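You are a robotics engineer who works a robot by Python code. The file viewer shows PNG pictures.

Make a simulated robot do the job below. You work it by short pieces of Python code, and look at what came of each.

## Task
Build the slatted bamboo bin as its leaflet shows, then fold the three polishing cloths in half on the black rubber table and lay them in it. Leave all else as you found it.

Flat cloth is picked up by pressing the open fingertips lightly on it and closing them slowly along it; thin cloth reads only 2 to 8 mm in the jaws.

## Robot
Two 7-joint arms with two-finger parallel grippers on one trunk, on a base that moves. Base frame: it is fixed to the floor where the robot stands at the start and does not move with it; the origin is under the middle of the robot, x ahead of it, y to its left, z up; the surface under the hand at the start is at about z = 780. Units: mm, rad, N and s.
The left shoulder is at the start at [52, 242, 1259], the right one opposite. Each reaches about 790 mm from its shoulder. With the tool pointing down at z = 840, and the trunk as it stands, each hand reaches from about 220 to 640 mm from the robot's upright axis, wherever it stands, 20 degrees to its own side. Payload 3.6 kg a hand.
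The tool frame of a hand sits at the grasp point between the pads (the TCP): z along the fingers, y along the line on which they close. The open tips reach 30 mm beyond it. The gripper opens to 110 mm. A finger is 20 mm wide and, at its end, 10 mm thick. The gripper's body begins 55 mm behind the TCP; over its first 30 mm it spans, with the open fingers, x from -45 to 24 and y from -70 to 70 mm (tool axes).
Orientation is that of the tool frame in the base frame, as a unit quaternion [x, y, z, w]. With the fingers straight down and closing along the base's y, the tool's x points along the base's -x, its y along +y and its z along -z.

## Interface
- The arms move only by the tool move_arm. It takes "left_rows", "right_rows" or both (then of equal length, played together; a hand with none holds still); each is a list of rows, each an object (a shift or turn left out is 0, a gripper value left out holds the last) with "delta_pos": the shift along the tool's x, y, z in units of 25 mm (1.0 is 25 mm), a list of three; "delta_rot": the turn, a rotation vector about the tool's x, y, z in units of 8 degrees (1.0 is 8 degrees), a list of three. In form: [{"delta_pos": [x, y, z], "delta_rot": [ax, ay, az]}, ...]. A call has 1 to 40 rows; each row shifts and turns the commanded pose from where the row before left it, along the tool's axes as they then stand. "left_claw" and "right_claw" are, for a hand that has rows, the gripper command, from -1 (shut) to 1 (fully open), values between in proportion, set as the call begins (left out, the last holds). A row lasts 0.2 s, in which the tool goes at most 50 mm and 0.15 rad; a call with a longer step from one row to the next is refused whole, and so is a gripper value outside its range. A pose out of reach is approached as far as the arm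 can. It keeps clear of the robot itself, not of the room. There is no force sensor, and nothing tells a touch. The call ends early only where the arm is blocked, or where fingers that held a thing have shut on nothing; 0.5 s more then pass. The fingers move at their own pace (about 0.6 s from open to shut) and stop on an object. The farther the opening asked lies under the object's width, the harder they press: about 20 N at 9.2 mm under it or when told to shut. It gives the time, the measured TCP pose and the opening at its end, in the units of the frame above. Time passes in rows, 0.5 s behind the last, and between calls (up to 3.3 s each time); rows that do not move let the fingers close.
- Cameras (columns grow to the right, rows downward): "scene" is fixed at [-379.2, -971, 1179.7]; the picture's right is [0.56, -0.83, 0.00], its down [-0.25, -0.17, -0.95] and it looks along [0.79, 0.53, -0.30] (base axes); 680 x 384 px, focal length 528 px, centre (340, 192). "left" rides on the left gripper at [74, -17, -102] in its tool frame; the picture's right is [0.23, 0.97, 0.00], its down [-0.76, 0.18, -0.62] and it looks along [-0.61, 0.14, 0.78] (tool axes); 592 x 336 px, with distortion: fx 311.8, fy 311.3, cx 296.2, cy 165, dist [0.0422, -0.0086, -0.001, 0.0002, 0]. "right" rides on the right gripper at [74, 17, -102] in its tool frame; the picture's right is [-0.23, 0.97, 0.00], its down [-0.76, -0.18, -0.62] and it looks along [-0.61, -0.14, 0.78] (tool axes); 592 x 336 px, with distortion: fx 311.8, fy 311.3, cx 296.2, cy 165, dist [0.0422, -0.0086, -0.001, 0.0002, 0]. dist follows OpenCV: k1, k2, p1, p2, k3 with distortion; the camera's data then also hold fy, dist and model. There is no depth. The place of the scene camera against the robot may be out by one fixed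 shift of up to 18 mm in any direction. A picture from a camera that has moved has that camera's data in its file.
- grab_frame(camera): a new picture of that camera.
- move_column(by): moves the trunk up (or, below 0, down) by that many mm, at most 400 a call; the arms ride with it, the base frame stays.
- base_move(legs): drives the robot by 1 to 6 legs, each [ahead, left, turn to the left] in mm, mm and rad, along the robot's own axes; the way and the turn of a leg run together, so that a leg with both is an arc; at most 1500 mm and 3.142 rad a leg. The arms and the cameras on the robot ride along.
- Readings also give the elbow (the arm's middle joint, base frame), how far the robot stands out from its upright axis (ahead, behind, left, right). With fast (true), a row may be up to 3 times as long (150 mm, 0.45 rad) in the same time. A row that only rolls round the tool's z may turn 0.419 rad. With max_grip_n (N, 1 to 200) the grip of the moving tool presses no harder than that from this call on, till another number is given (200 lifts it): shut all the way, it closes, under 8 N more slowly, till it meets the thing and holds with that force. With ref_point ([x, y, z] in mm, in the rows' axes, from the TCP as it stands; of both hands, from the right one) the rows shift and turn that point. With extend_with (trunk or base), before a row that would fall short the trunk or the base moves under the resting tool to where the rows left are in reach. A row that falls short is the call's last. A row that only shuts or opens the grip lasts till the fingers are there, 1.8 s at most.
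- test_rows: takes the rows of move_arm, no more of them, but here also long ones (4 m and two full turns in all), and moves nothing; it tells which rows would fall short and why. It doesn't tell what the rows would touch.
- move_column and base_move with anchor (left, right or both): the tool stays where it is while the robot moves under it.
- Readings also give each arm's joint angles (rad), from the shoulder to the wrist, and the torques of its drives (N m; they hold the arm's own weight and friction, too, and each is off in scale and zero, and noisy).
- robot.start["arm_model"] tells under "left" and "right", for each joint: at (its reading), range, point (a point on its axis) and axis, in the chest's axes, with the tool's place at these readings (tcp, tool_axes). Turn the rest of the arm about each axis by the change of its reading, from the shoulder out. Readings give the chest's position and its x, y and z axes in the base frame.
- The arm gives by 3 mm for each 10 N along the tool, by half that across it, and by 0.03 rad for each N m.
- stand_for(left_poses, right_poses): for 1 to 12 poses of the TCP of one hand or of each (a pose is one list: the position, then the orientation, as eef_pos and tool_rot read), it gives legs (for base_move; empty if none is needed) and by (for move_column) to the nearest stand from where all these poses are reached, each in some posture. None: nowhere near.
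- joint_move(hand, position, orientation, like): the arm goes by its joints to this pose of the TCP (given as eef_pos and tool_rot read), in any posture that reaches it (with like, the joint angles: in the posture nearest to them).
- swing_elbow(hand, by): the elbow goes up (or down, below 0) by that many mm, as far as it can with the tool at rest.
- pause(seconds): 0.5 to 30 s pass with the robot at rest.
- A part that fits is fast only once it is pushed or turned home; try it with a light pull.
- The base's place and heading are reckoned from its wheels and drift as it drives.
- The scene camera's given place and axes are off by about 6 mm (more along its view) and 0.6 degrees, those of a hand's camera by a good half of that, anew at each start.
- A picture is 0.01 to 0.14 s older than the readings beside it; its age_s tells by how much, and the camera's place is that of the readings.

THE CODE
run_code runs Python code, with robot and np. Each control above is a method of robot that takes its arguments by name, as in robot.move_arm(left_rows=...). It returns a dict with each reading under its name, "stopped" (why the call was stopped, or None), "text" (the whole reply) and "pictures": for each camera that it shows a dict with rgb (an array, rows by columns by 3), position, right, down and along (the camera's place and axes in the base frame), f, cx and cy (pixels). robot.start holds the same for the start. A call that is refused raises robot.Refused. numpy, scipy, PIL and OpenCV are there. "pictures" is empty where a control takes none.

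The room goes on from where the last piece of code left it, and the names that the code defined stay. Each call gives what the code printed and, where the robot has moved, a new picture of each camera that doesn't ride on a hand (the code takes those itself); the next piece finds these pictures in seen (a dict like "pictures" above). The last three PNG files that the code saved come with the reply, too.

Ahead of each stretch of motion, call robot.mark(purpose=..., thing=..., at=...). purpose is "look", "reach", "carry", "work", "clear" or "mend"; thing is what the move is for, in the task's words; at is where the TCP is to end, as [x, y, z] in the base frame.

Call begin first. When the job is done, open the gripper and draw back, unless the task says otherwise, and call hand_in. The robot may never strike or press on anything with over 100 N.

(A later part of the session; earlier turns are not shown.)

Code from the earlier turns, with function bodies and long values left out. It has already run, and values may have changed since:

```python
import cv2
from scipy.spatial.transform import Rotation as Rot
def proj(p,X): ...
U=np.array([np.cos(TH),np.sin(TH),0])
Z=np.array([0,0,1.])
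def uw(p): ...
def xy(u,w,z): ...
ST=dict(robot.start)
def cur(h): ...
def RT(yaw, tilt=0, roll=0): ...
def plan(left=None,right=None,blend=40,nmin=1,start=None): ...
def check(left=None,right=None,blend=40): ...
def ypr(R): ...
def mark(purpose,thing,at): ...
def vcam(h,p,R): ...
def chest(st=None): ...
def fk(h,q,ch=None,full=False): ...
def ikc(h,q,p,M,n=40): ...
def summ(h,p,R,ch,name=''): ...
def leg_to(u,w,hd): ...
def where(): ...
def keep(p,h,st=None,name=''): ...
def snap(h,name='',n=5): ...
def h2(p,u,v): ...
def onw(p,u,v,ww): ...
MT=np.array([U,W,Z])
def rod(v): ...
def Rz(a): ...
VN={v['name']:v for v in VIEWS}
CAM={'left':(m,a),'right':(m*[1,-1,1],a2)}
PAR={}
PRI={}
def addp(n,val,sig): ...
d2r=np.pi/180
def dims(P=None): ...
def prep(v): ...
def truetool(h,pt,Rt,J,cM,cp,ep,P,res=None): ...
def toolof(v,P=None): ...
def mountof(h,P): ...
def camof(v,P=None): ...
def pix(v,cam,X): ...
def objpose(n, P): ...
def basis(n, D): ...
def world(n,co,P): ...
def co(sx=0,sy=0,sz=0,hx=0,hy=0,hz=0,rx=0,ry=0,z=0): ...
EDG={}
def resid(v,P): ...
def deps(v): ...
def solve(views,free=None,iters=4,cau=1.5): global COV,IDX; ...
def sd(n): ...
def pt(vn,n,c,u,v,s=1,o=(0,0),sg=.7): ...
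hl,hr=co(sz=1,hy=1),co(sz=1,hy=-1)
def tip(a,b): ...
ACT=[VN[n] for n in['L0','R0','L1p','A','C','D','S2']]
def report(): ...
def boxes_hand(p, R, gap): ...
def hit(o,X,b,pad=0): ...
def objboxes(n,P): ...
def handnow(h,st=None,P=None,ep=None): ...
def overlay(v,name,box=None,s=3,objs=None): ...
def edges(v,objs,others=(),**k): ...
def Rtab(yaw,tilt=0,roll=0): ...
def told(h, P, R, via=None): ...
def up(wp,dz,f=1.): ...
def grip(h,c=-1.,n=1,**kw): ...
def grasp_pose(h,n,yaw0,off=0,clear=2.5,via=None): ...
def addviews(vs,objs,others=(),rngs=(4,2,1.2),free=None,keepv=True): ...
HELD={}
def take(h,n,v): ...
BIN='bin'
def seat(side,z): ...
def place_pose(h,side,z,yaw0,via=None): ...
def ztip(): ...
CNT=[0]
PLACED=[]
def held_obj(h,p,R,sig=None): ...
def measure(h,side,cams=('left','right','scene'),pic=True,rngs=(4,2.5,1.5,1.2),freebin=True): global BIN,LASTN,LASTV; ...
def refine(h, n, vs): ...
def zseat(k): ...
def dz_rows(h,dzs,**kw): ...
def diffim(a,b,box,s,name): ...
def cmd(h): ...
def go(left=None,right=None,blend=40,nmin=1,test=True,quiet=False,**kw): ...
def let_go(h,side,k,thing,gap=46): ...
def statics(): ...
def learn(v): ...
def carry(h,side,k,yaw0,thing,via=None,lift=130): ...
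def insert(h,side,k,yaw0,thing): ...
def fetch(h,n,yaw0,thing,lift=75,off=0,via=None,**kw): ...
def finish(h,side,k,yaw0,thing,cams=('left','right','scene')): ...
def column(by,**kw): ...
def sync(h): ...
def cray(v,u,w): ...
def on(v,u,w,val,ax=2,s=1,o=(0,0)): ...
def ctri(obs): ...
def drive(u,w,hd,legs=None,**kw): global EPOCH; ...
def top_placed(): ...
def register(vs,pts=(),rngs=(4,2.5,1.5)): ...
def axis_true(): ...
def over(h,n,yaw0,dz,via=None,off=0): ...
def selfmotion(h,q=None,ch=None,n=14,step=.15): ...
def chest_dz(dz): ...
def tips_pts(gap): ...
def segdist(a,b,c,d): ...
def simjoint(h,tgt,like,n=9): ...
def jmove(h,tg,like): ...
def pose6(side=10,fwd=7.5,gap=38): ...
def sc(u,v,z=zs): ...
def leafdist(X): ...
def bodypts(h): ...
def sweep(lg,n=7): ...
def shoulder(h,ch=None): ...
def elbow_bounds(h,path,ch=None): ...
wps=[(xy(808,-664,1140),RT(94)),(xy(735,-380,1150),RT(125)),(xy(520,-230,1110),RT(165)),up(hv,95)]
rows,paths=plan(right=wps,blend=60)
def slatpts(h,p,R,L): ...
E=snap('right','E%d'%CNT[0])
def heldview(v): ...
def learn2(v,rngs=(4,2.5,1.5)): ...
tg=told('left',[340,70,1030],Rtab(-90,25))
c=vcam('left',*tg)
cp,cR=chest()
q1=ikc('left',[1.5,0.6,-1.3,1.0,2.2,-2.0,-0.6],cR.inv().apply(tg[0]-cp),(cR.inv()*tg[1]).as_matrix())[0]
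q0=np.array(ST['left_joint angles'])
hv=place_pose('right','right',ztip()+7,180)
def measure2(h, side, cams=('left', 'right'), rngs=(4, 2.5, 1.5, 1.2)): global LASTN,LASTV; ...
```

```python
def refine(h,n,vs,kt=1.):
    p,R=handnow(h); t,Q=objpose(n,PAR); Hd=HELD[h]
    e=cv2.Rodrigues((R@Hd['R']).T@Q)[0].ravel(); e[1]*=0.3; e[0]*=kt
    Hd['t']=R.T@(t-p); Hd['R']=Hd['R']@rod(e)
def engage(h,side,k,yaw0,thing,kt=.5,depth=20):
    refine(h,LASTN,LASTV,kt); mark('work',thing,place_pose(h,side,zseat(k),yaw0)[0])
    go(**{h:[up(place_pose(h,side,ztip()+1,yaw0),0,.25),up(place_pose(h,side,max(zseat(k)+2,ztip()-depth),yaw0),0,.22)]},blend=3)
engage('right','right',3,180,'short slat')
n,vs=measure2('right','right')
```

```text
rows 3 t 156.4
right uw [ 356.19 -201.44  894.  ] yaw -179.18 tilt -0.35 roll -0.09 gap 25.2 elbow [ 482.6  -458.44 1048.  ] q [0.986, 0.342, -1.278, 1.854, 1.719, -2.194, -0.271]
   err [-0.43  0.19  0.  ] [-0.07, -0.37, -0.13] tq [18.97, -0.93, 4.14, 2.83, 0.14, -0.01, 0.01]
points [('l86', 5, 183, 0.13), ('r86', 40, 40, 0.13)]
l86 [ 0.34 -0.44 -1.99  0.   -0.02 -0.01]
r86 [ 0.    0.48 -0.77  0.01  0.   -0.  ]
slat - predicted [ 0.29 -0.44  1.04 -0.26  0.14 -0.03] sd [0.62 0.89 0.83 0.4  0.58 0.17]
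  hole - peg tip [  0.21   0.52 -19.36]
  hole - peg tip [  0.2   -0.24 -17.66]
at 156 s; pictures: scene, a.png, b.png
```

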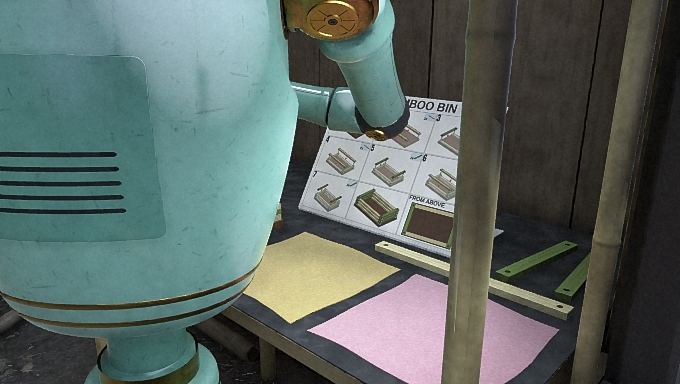

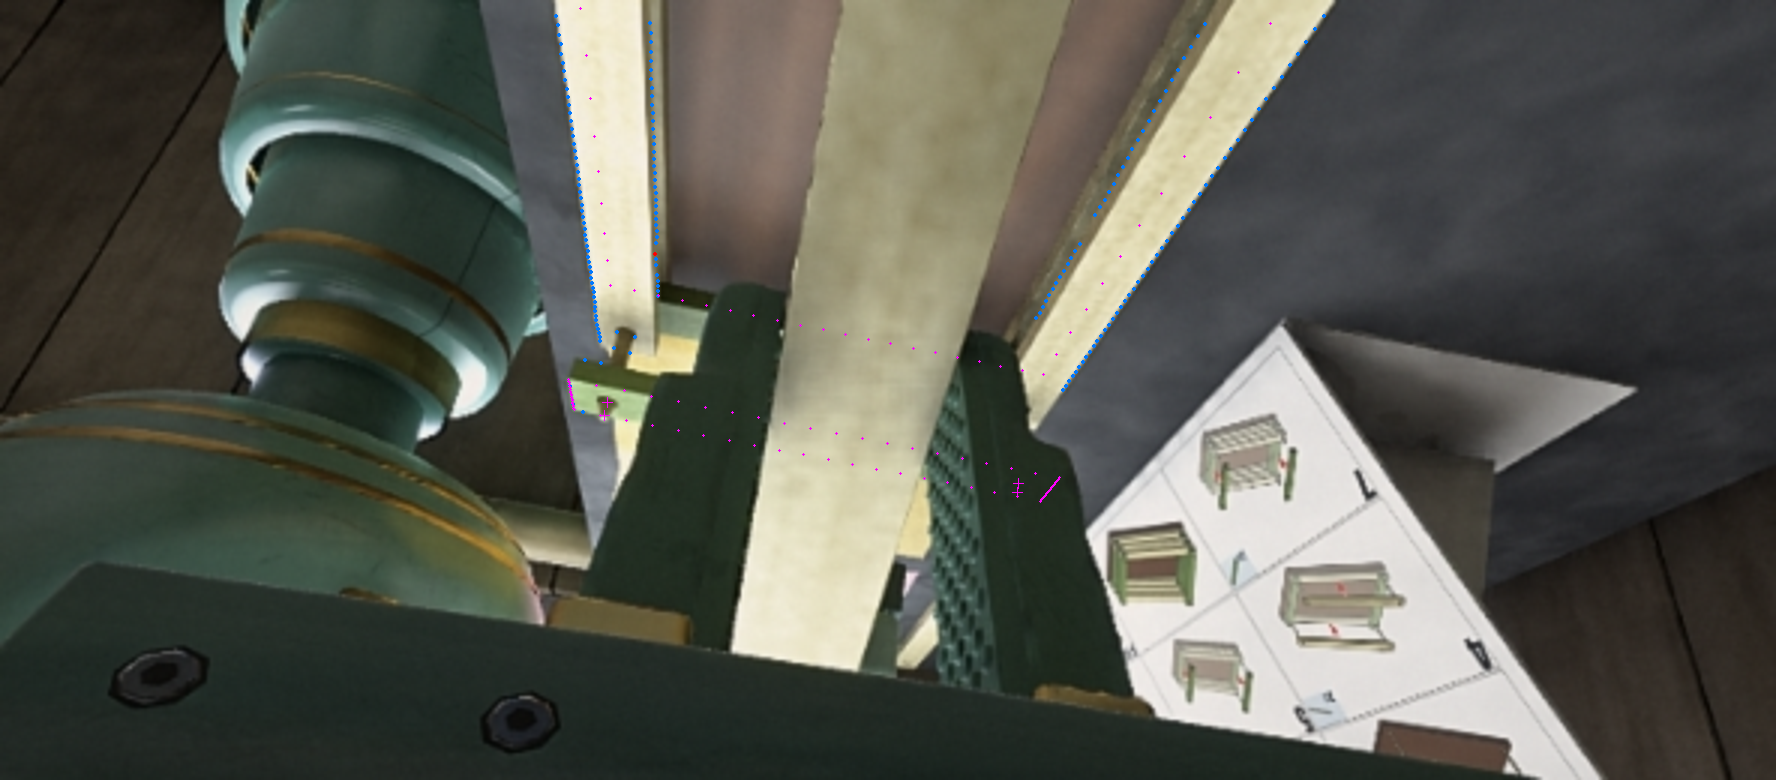

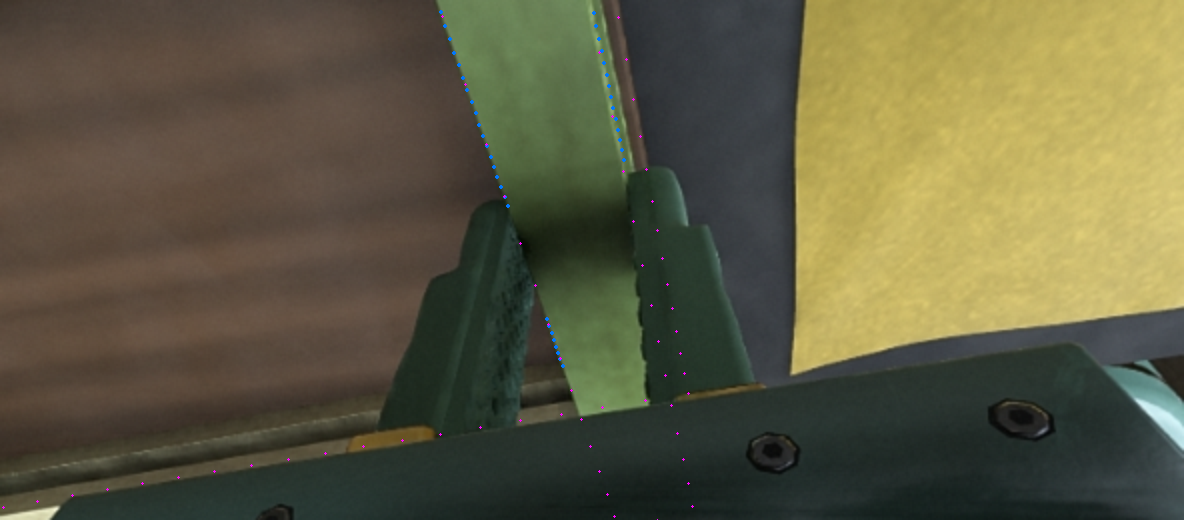

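```python
def seat_it(h,side,k,yaw0,press=2.5):
    b=place_pose(h,side,zseat(k)-press,yaw0); go(**{h:([up(b,9,.45)] if cmd(h)[0][2]-b[0][2]>16 else [])+[up(b,0,.2)]},blend=3)
seat_it('right','right',3,180)
n,vs=measure2('right','right'); print('slat z',PAR[n][2],'seat',zseat(3))
for tg in[([440,-190,1030],180,18),([430,-150,1040],180,15),([450,-170,1040],175,20)]:
    c=vcam('right',MT.T@np.array(tg[0],float),RT(tg[1],tg[2])); print([proj(c,xy(*q))[0].round() for q in[(257,-198,881),(257,-214,899),(257,134,881),(257,150,899)]])
```

```text
rows 3 t 157.5
right uw [ 355.88 -201.39  865.  ] yaw -179.06 tilt -0.01 roll -0.11 gap 25.2 elbow [ 471.52 -465.7  1031.8 ] q [0.92, 0.333, -1.272, 1.798, 1.609, -2.128, -0.361]
   err [-0.58  0.09  0.6 ] [-0.06, -0.04, 0.01] tq [17.49, -2.01, 4.21, 2.56, -0.02, -0.01, -0.01]
points [('l89', 3, 175, 0.11), ('r89', 37, 37, 0.12)]
l89 [ 0.37 -0.23 -1.9   0.04 -0.02  0.01]
r89 [-0.    0.2  -0.02  0.    0.   -0.  ]
slat - predicted [-0.72 -0.58  1.3   0.14  0.01  0.03] sd [0.63 0.9  0.9  0.42 0.59 0.17]
  hole - peg tip [ -0.91   0.22 -46.94]
  hole - peg tip [ -0.91   0.01 -47.36]
slat z 832.2083675042697 seat 832.1687827064712
[array([328., 137.]), array([344., 147.]), array([ 72., 186.]), array([ 55., 201.])]
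[array([363., 129.]), array([381., 138.]), array([ 99., 180.]), array([ 83., 194.])]
[array([358., 121.]), array([375., 130.]), array([119., 181.]), array([106., 195.])]
at 157 s; pictures: scene, a.png, b.png
```

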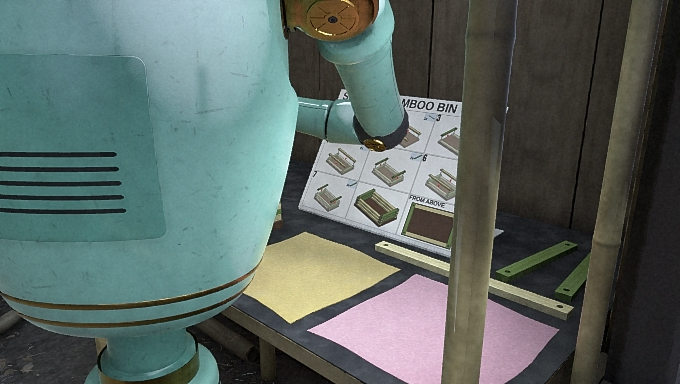

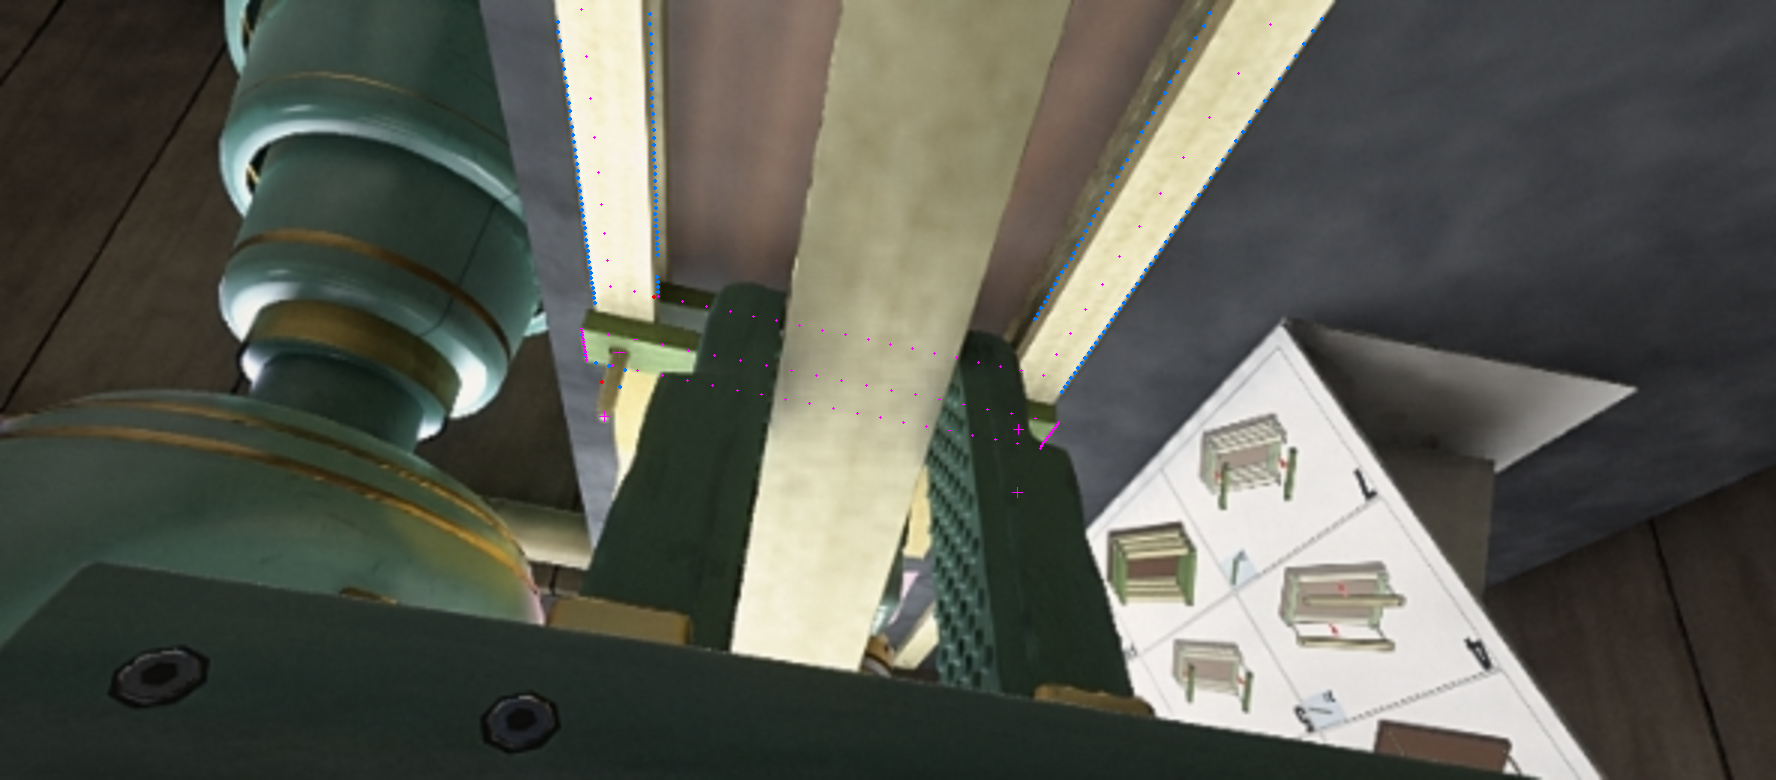

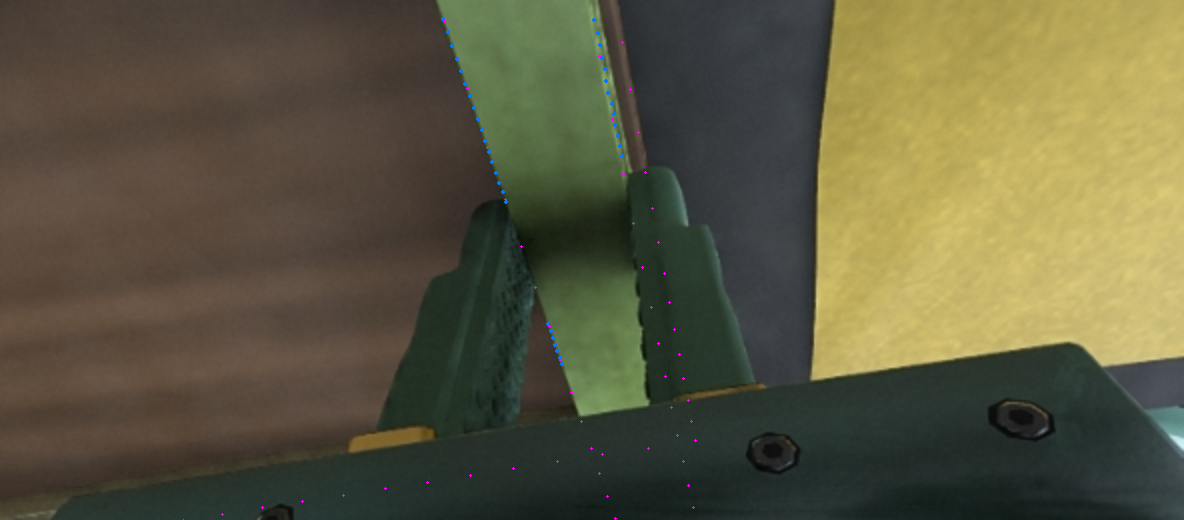

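```python
let_go('right','right',3,'short slat')
c=cmd('right'); ob=told('right',[440,-215,1030],Rtab(180,18))
go(right=[up(c,70),ob],blend=35)
CNT[0]+=1; E=snap('right','E%d'%CNT[0]); learn2(E)
ACT.append(LASTV[0]); PRI['v'+LASTV[0]['name']]=(np.zeros(6),np.array([.6]*3+[.08*d2r]*3)); EDG[LASTV[0]['name']].pop(LASTN,None); solve(ACT,iters=2,cau=1.)
sync('left'); hv=place_pose('left','near',ztip()+7,-90)
mark('carry','long slat',place_pose('left','near',zseat(4),-90)[0])
go(left=[up(hv,35),up(hv,0,.5)],blend=30); sync('left')
n,vs=measure2('left','near')
```

```text
gap 46.2 None
rows 6 t 159.6
right uw [ 428.37 -218.02 1030.9 ] yaw -179.01 tilt 18.13 roll 0.20 gap 46.2 elbow [ 540.44 -490.91 1129.9 ] q [1.244, 0.55, -1.073, 1.799, 2.368, -2.243, -0.407]
   err [-0.35 -0.28  0.53] [0.21, -0.11, -0.08] tq [21.6, 0.15, 4.78, 1.02, 0.2, 0.27, -0.01]
E92 182 med 0.16 [ 0.14  0.13  0.11  0.04 -0.02 -0.  ]
rows 6 t 161.2
left uw [247.59 -36.28 922.1 ] yaw -89.24 tilt -0.17 roll -0.15 gap 25.2 elbow [ -26.88   53.39 1084.9 ] q [1.047, 0.623, -1.197, 1.927, 1.815, -2.121, -0.417]
   err [-0.01  0.18  0.41] [0.04, 0.08, -0.09] tq [13.63, -0.13, 6.71, 2.61, -0.19, 0.02, -0.14]
points [('l94', 33, 155, 0.09), ('r94', 82, 250, 0.17)]
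l94 [ 0.94  0.01 -0.27 -0.02 -0.05 -0.05]
r94 [-0.65 -0.04 -0.1   0.06 -0.13  0.01]
slat - predicted [ 0.78  0.74  2.24 -0.19 -0.02  0.18] sd [0.25 0.3  0.26 0.1  0.43 0.11]
  hole - peg tip [0.04 1.42 9.06]
  hole - peg tip [0.98 1.43 9.64]
at 161 s; pictures: scene, a.png, b.png
```

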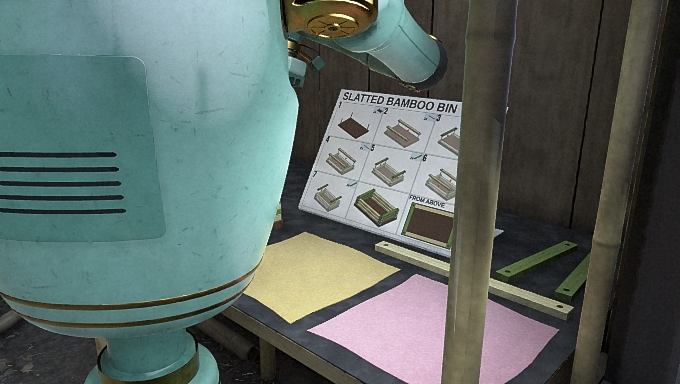

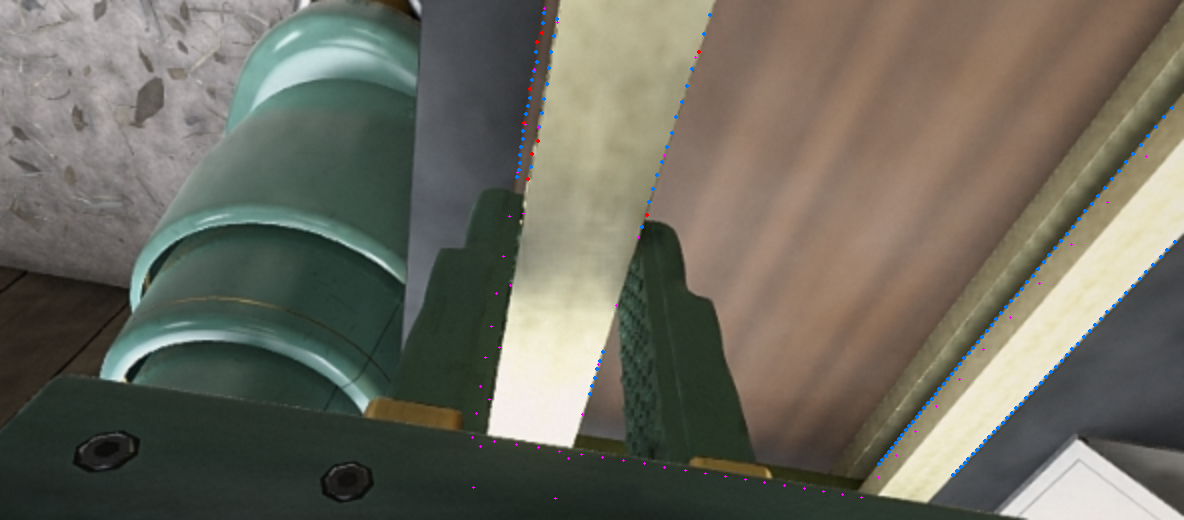

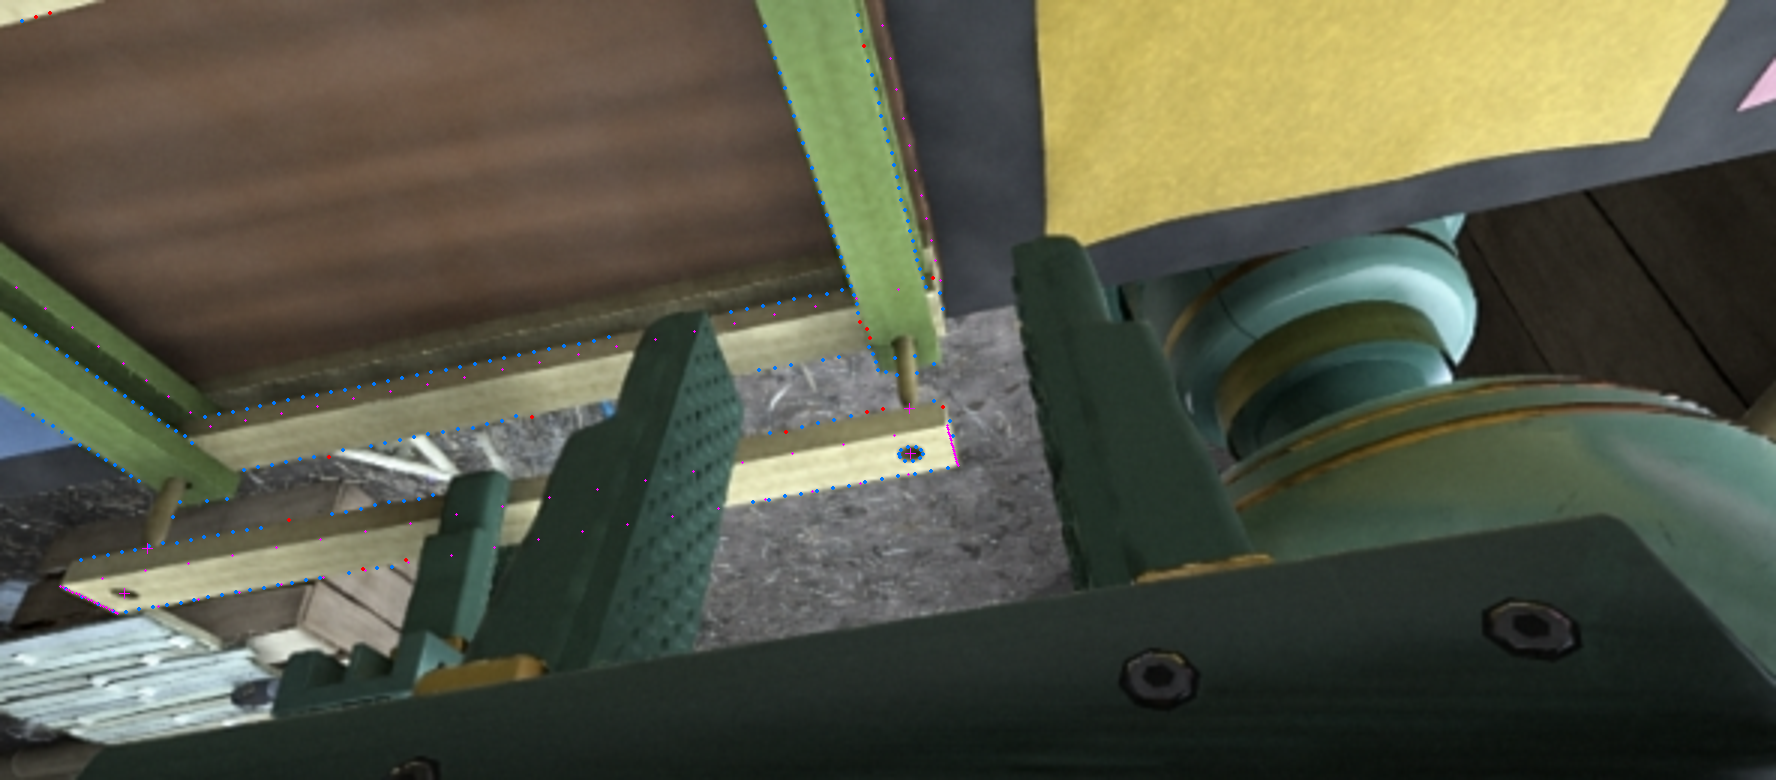

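```python
insert('left','near',4,-90,'long slat')
n,vs=measure2('left','near'); print('slat z',PAR[n][2],'seat',zseat(4)); assert abs(PAR[n][2]-zseat(4))<2
let_go('left','near',4,'long slat')
c=cmd('left'); ob=told('left',[262,-10,1020],Rtab(-42,25))
go(left=[up(c,60),ob],blend=35,left_claw=1.)
mark('reach','long slat',xy(521,-615,812))
ax,hd=axis_true(); drive(ax[0]-3,ax[1]+95,hd)
A=snap('left','A4'); B=snap('right','B4'); prep(A);prep(B)
overlay(B,'b.png',s=2,objs=[BIN]+top_placed()); overlay(A,'a.png',s=2,objs=[BIN]+top_placed())
```

```text
rows 4 t 162.4
left uw [247.45 -36.71 878.  ] yaw -89.08 tilt -0.25 roll -0.06 gap 25.2 elbow [ -31.61   39.45 1061.  ] q [0.946, 0.599, -1.192, 1.854, 1.66, -2.03, -0.525]
   err [0.42 0.86 2.56] [0.0, 0.15, 0.31] tq [10.75, -1.01, 3.85, 1.87, 0.06, 0.13, -0.05]
points [('l96', 33, 95, 0.09), ('r96', 65, 192, 0.15)]
l96 [ 0.6   0.01  0.05  0.05  0.   -0.02]
r96 [-0.58 -0.01  0.12  0.06 -0.11  0.02]
slat - predicted [-0.05  0.03  0.63 -0.02 -0.14 -0.11] sd [0.2  0.42 0.27 0.13 0.45 0.12]
  hole - peg tip [ -0.22   1.06 -34.52]
  hole - peg tip [  0.82   1.07 -33.98]
slat z 844.9852429253997 seat 843.955870005203
gap 46.2 None
rows 10 t 165.7
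left uw [ 251.83  -14.32 1022.  ] yaw -41.55 tilt 24.75 roll -0.36 gap 109.9 elbow [ -86.41   76.27 1123.  ] q [1.084, 0.846, -0.958, 2.009, 2.012, -1.765, 0.079]
   err [ 0.1  -0.    0.35] [0.12, 0.14, 0.0] tq [12.67, 1.41, 6.69, 1.57, 0.02, 0.38, -0.16]
[[63.38 71.14  0.  ]]
None
base uw [  41.26 -332.28] hd 43.81 chest [  69.75 -306.8  1236.  ] pitch 6.2 out [530.0, 320.0, 540.0, 460.0] travel [-350.0, 414.0]
left uw [ 245.51   84.74 1020.8 ] yaw -41.45 tilt 24.86 roll -0.39 gap 109.9 elbow [ -92.77  172.49 1122.  ] q [1.084, 0.845, -0.958, 2.005, 2.012, -1.765, 0.077]
right uw [ 422.34 -118.9  1030.5 ] yaw -178.68 tilt 18.01 roll 0.14 gap 46.2 elbow [ 536.46 -391.26 1130.  ] q [1.246, 0.55, -1.075, 1.801, 2.368, -2.243, -0.405]
at 167 s; pictures: scene, b.png, a.png
```

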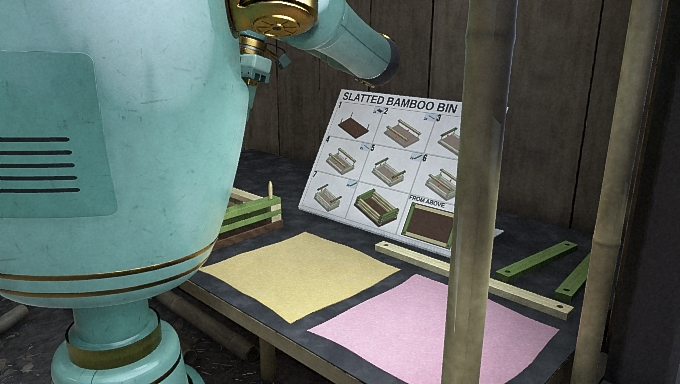

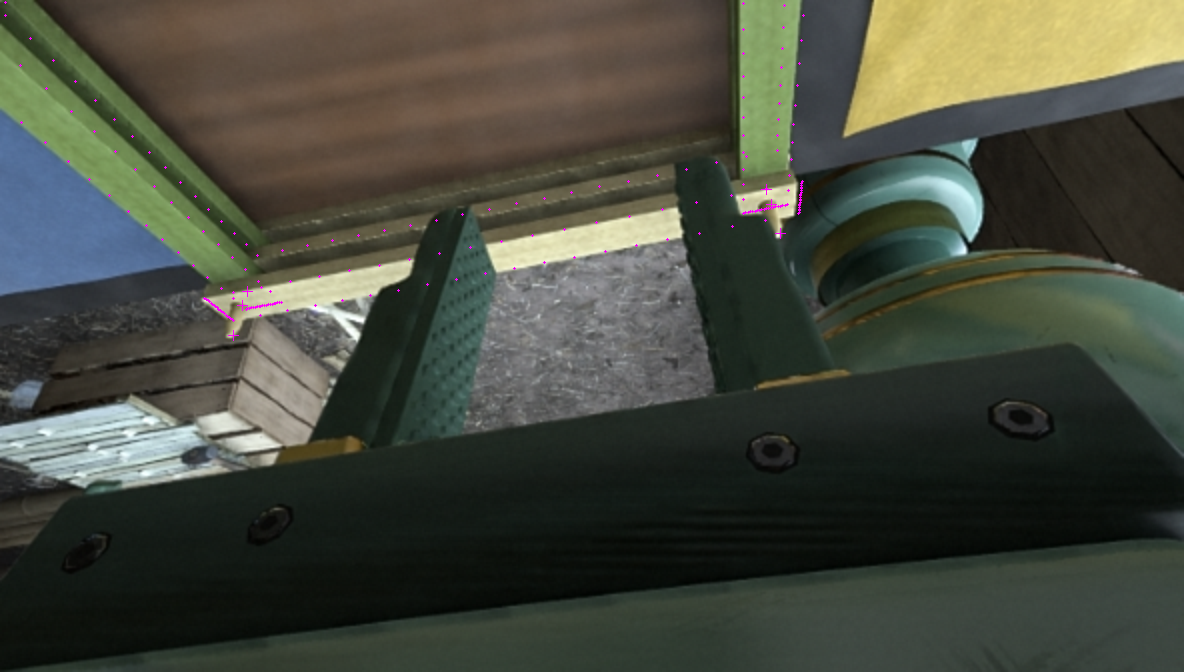

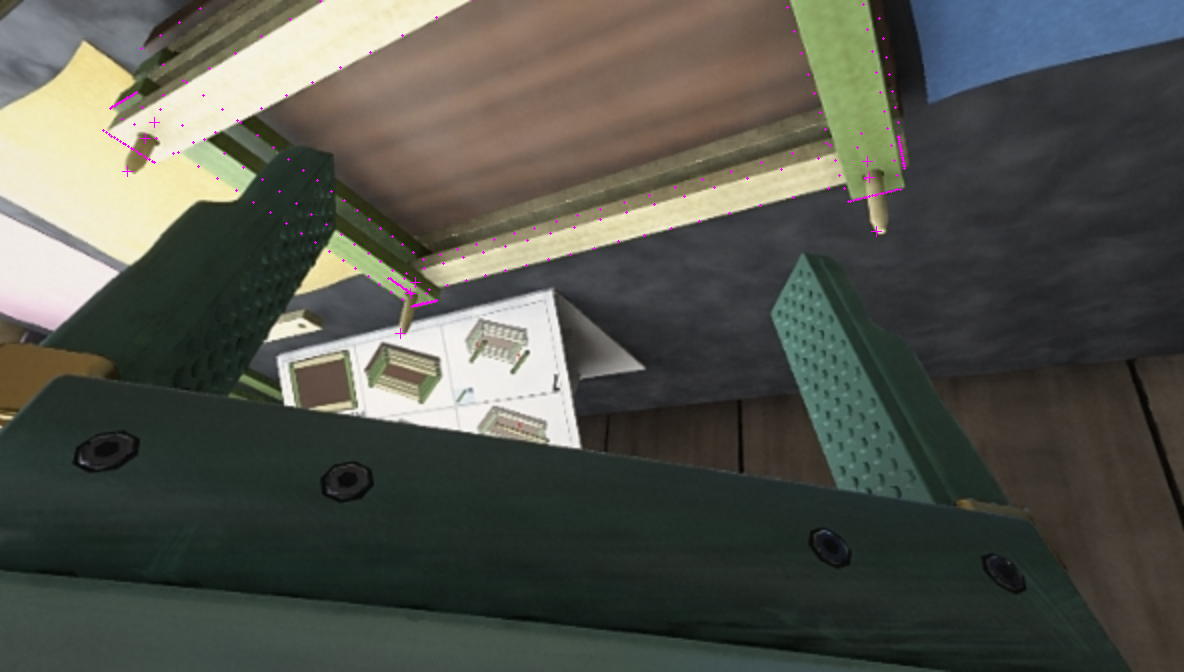

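```python
register([A,B],[(A,BIN,tip(1,1),879,231,2),(A,BIN,tip(1,-1),403,332,2),(A,BIN,tip(-1,-1),131,171,2),(B,BIN,tip(-1,1),231,336,2)]); print(axis_true())
hv=over('right','L5',90,120,via=[(xy(510,-330,990),RT(140))])
wps=[(xy(500,-300,1000),RT(145,6)),(xy(525,-470,955),RT(110)),hv]
rows,paths=plan(right=wps,blend=70)
def handclear(h,path):
    m=1e9
    for p,R in path:
        bx=boxes_hand(MT@p,MT@R.as_matrix(),46)+[(MT@(p+R.apply(CAM[h][0])),np.eye(3),np.array([22,22,22.]))]
        X=np.array([c_+R_@(hf*s) for c_,R_,hf in bx for s in([1,1,1],[1,-1,1],[-1,1,1],[-1,-1,1])]); m=min(m,leafdist(X+[7,5,0]))
    return m
print(elbow_bounds('right',paths['right']),check(right=wps,blend=70),handclear('right',paths['right']))
mark('reach','long slat',hv[0]-Z*120)
go(right=wps,blend=70)
CNT[0]+=1; E=snap('right','E%d'%CNT[0]); learn2(E); overlay(E,'a.png',s=2); print(PAR['L5']/[1,1,d2r])
```

```text
epoch [ 7.43  6.78 -0.57] [1.07 1.08 0.13] bin [353.19 -32.2    0.22]
A4 263 med 0.11 [ 0.01 -0.04  0.15  0.01 -0.01 -0.  ]
B4 173 med 0.13 [-0.02  0.03 -0.15 -0.02 -0.01 -0.  ]
(array([  48.44, -325.22]), np.float64(43.23789222577168))
(array([ 195., -777.,  930.]), array([ 564., -154., 1463.]), 284, 419) (15, 'every row is in reach') 76.3316647328793
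rows 15 t 171.6
right uw [ 515.54 -614.28  929.7 ] yaw 90.44 tilt 0.55 roll -0.29 gap 46.2 elbow [ 382.25 -728.25 1351.  ] q [0.74, 2.147, -1.553, 2.206, 1.71, -0.749, -0.531]
   err [-0.44  0.05  0.34] [0.32, -0.23, 0.0] tq [-1.2, 8.92, 2.97, -1.42, -0.03, 0.07, 0.0]
E98 114 med 0.14 [-0.07  0.03 -0.36 -0.01 -0.01 -0.  ]
[ 520.92 -614.69   -0.26]
at 172 s; pictures: scene, a.png
```

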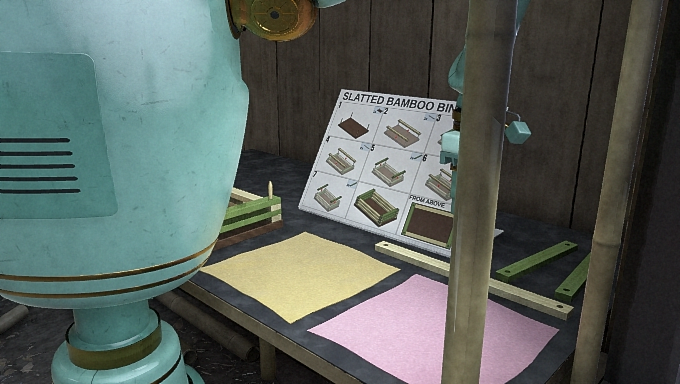

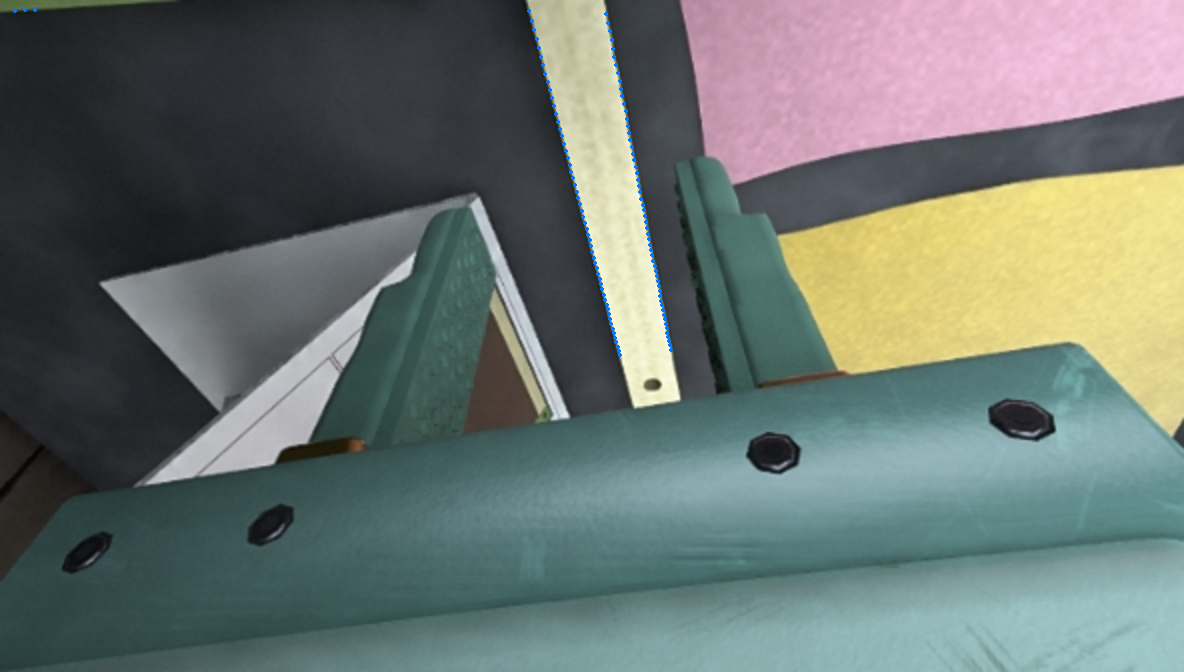

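```python
print(on(E,652.5,385,dims()['zt']+dims()['ts'],2,2),world('L5',hl,PAR))
pt(E['name'],'L5',hl,652.5,385,2,sg=.4); solve(ACT,iters=2,cau=1.)
g=grasp_pose('right','L5',90); go(right=[up(g,30),up(g,0,.5)],blend=10)
CNT[0]+=1; E=snap('right','E%d'%CNT[0]); learn2(E); overlay(E,'a.png',s=2)
p,R=toolof(E); t,Q=objpose('L5',PAR); rel=R.T@(t-p); print('slat in tool',rel,Rot.from_matrix(R.T@Q).as_euler('xyz',degrees=True))
c=cur('right'); print(check(right=[up(c,70),(xy(510,-420,940),RT(90)),(xy(440,-36,945),RT(90)),(xy(440,-36,876),RT(90))]))
```

```text
[ 521.61 -449.4   789.99] [[ 521.68 -448.81  789.99]]
rows 5 t 173.8
right uw [ 516.31 -614.66  809.5 ] yaw 90.44 tilt 0.39 roll -0.27 gap 46.2 elbow [ 447.56 -711.8  1263.9 ] q [0.698, 1.792, -1.752, 1.96, 1.312, -0.517, -0.297]
   err [ 0.33 -0.7  -0.15] [0.26, -0.21, -0.11] tq [0.89, 10.9, 2.3, -0.13, 0.09, -0.07, -0.07]
E99 109 med 0.12 [ 0.09  0.05 -0.13  0.    0.01 -0.01]
slat in tool [-0.27  1.22 32.85] [179.67  -0.15 -90.08]
(18, 'every row is in reach')
at 174 s; pictures: scene, a.png
```

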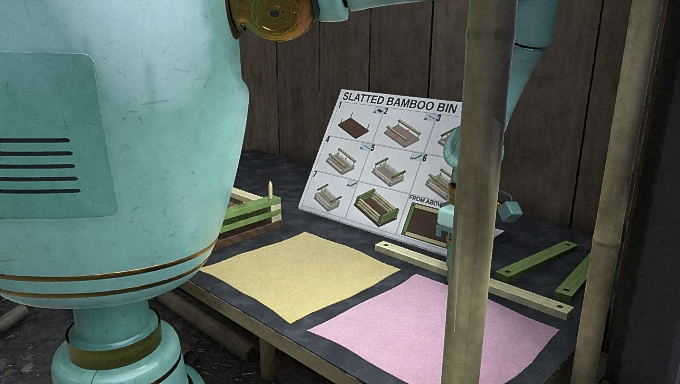

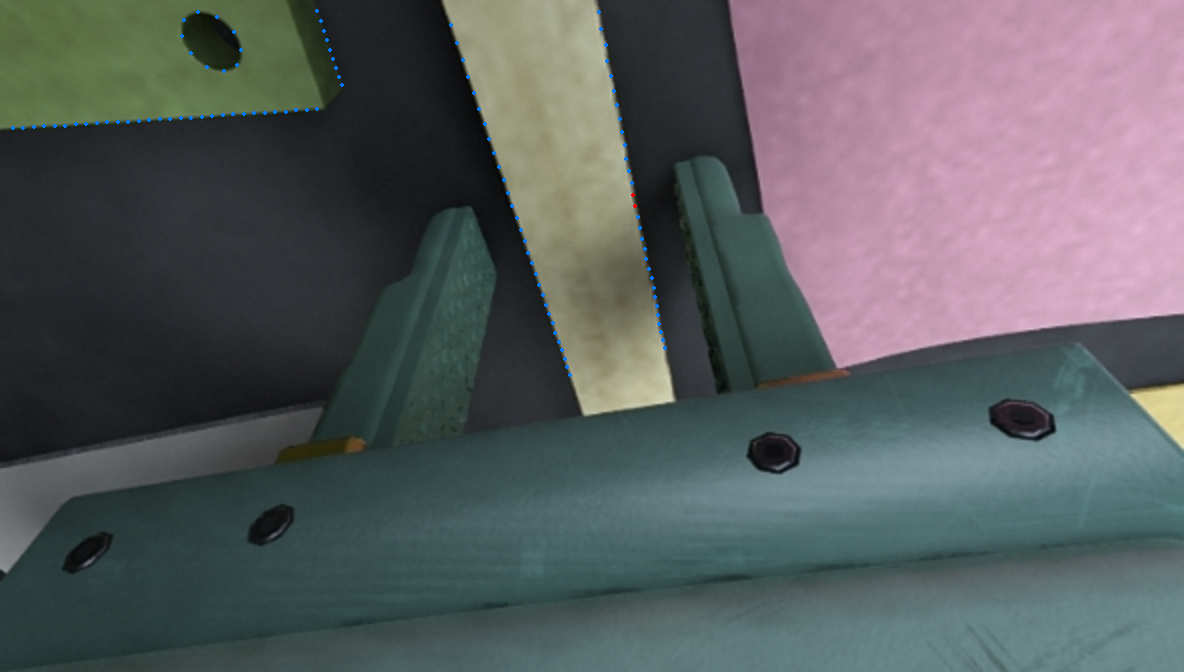

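```python
take('right','L5',E); grip('right')
c=cur('right'); via=[up(c,70,.8),(xy(510,-440,942),RT(90.5))]
hv=place_pose('right','far',ztip()+7,90,via)
mark('carry','long slat',hv[0]-Z*42)
go(right=via+[up(hv,22),up(hv,0,.5)],blend=40); sync('right')
n,vs=measure2('right','far',cams=('left','right','scene'))
```

```text
in hand before closing [-0.27  1.22 32.85] [179.67  -0.15 -90.08]
gap 25.2 None
rows 18 t 178.7
right uw [436.89 -32.37 919.9 ] yaw 91.33 tilt 0.23 roll -0.26 gap 25.2 elbow [ 489.99 -317.65 1098.9 ] q [1.196, 0.271, -1.269, 1.445, 1.768, -2.032, 0.932]
   err [1.25 0.45 0.24] [-0.07, 0.03, 0.08] tq [22.85, -0.95, 5.11, 1.8, -0.01, 0.16, -0.07]
points [('l100', 103, 354, 0.12), ('r100', 29, 38, 0.13), ('s100', 16, 99, 0.13)]
l100 [-0.02  0.97 -0.17  0.02 -0.    0.05]
r100 [-0.74 -0.    0.01  0.04  0.06 -0.02]
slat - predicted [-1.17 -0.53 -0.59  0.24 -0.23  0.11] sd [0.45 0.22 0.3  0.11 0.4  0.15]
  hole - peg tip [-0.45  0.13  7.93]
  hole - peg tip [0.45 0.14 6.83]
at 179 s; pictures: scene, a.png, b.png, c.png
```

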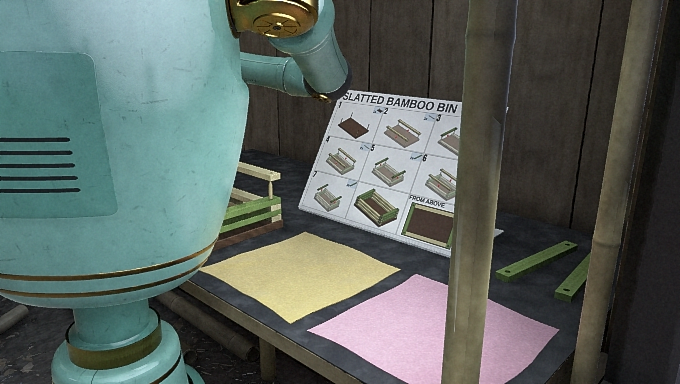

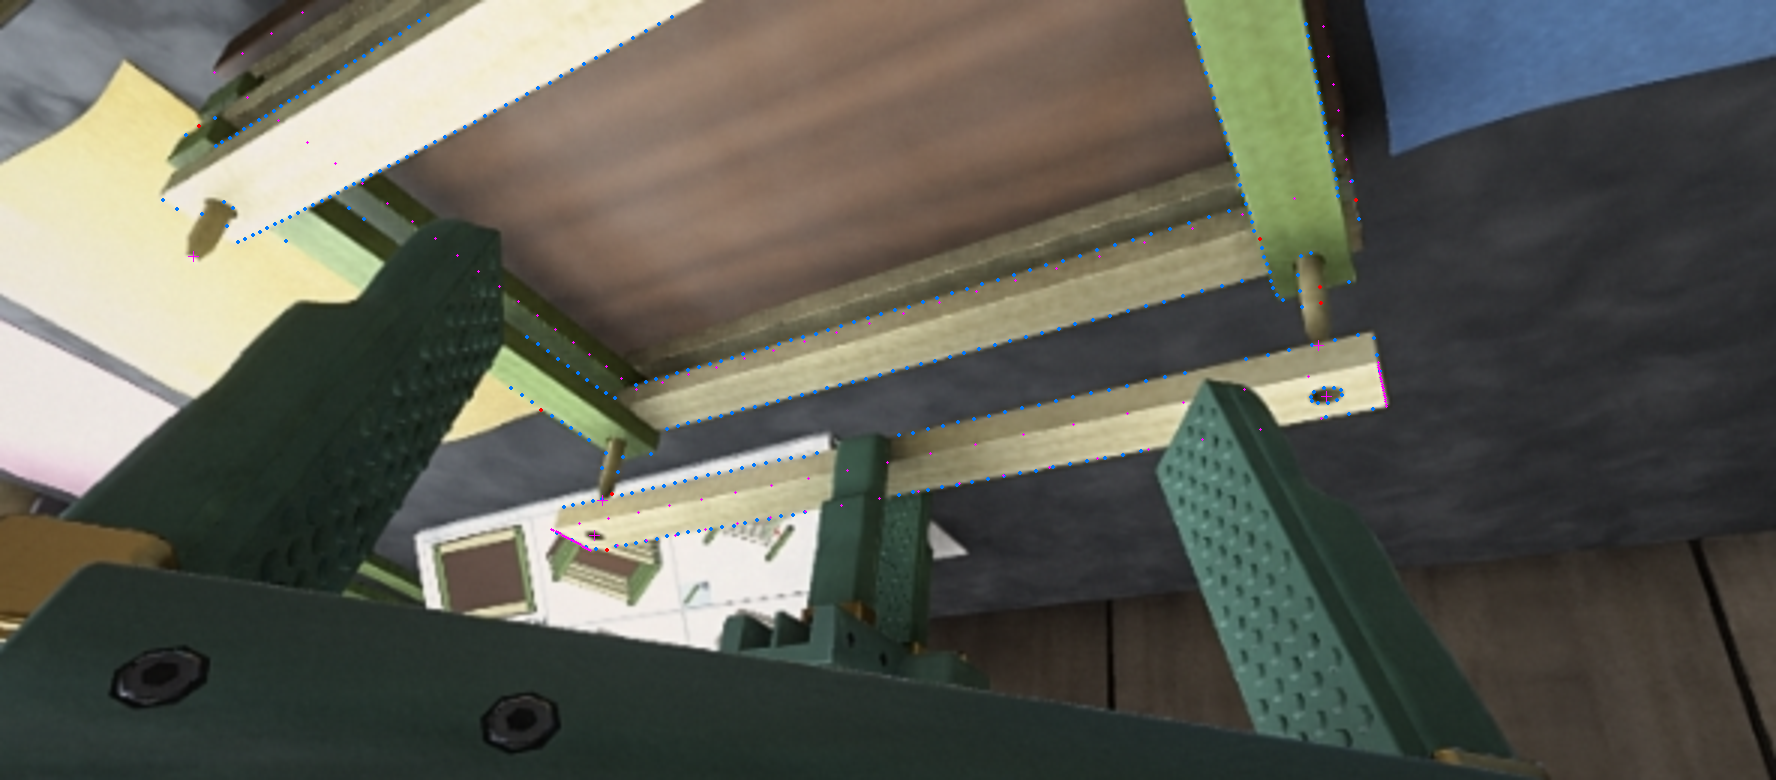

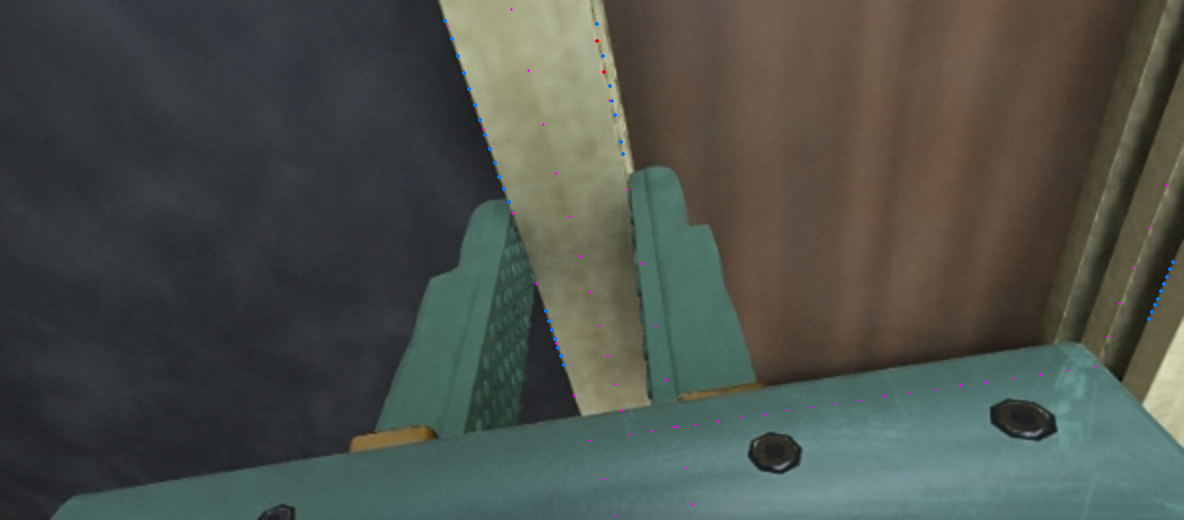

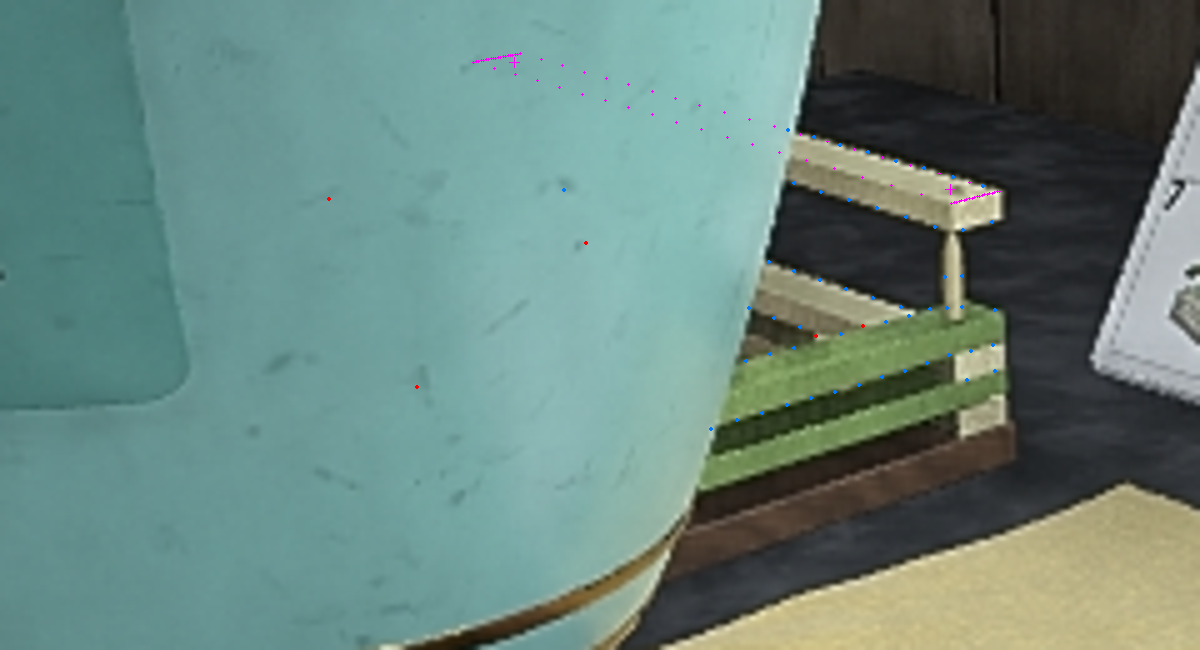

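```python
insert('right','far',4,90,'long slat')
n,vs=measure2('right','far'); print('slat z',PAR[n][2],'seat',zseat(4)); assert abs(PAR[n][2]-zseat(4))<2
let_go('right','far',4,'long slat')
c=cmd('right')
hv=over('right','G4',270,130,via=[(xy(520,-570,960),RT(150))]); print(uw(hv[0]),ypr(hv[1]))
wps=[up(c,62),(xy(490,-330,960),RT(120)),(xy(515,-640,960),RT(155)),hv]
rows,paths=plan(right=wps,blend=60)
print(elbow_bounds('right',paths['right']),check(right=wps,blend=60),handclear('right',paths['right']))
```

```text
rows 4 t 179.9
right uw [436.76 -32.18 878.3 ] yaw 91.33 tilt 0.31 roll -0.18 gap 25.2 elbow [ 478.34 -319.53 1077.9 ] q [1.119, 0.25, -1.271, 1.372, 1.642, -1.932, 0.833]
   err [0.09 0.01 2.88] [0.23, -0.19, 0.17] tq [18.12, -0.97, 2.96, 1.08, 0.1, -0.08, -0.04]
points [('l102', 95, 285, 0.12), ('r102', 31, 31, 0.23)]
l102 [-0.07  0.87  0.17  0.04  0.    0.05]
r102 [-0.69 -0.   -4.37  0.02 -0.04  0.06]
slat - predicted [-1.49  0.2   0.51 -0.15  0.78 -0.03] sd [0.65 0.31 0.54 0.16 0.45 0.17]
  hole - peg tip [ -1.34   0.38 -33.17]
  hole - peg tip [ -0.83   0.39 -33.84]
slat z 845.7035147327659 seat 844.0512684811974
gap 46.2 None
[ 668.79 -681.02  938.88] yaw 172.34 tilt 0.46 roll 0.05
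(array([ 170., -779.,  927.]), array([ 565., -155., 1439.]), 263, 502) (21, 'every row is in reach') 51.24132538959105
at 181 s; pictures: scene, a.png, b.png
```

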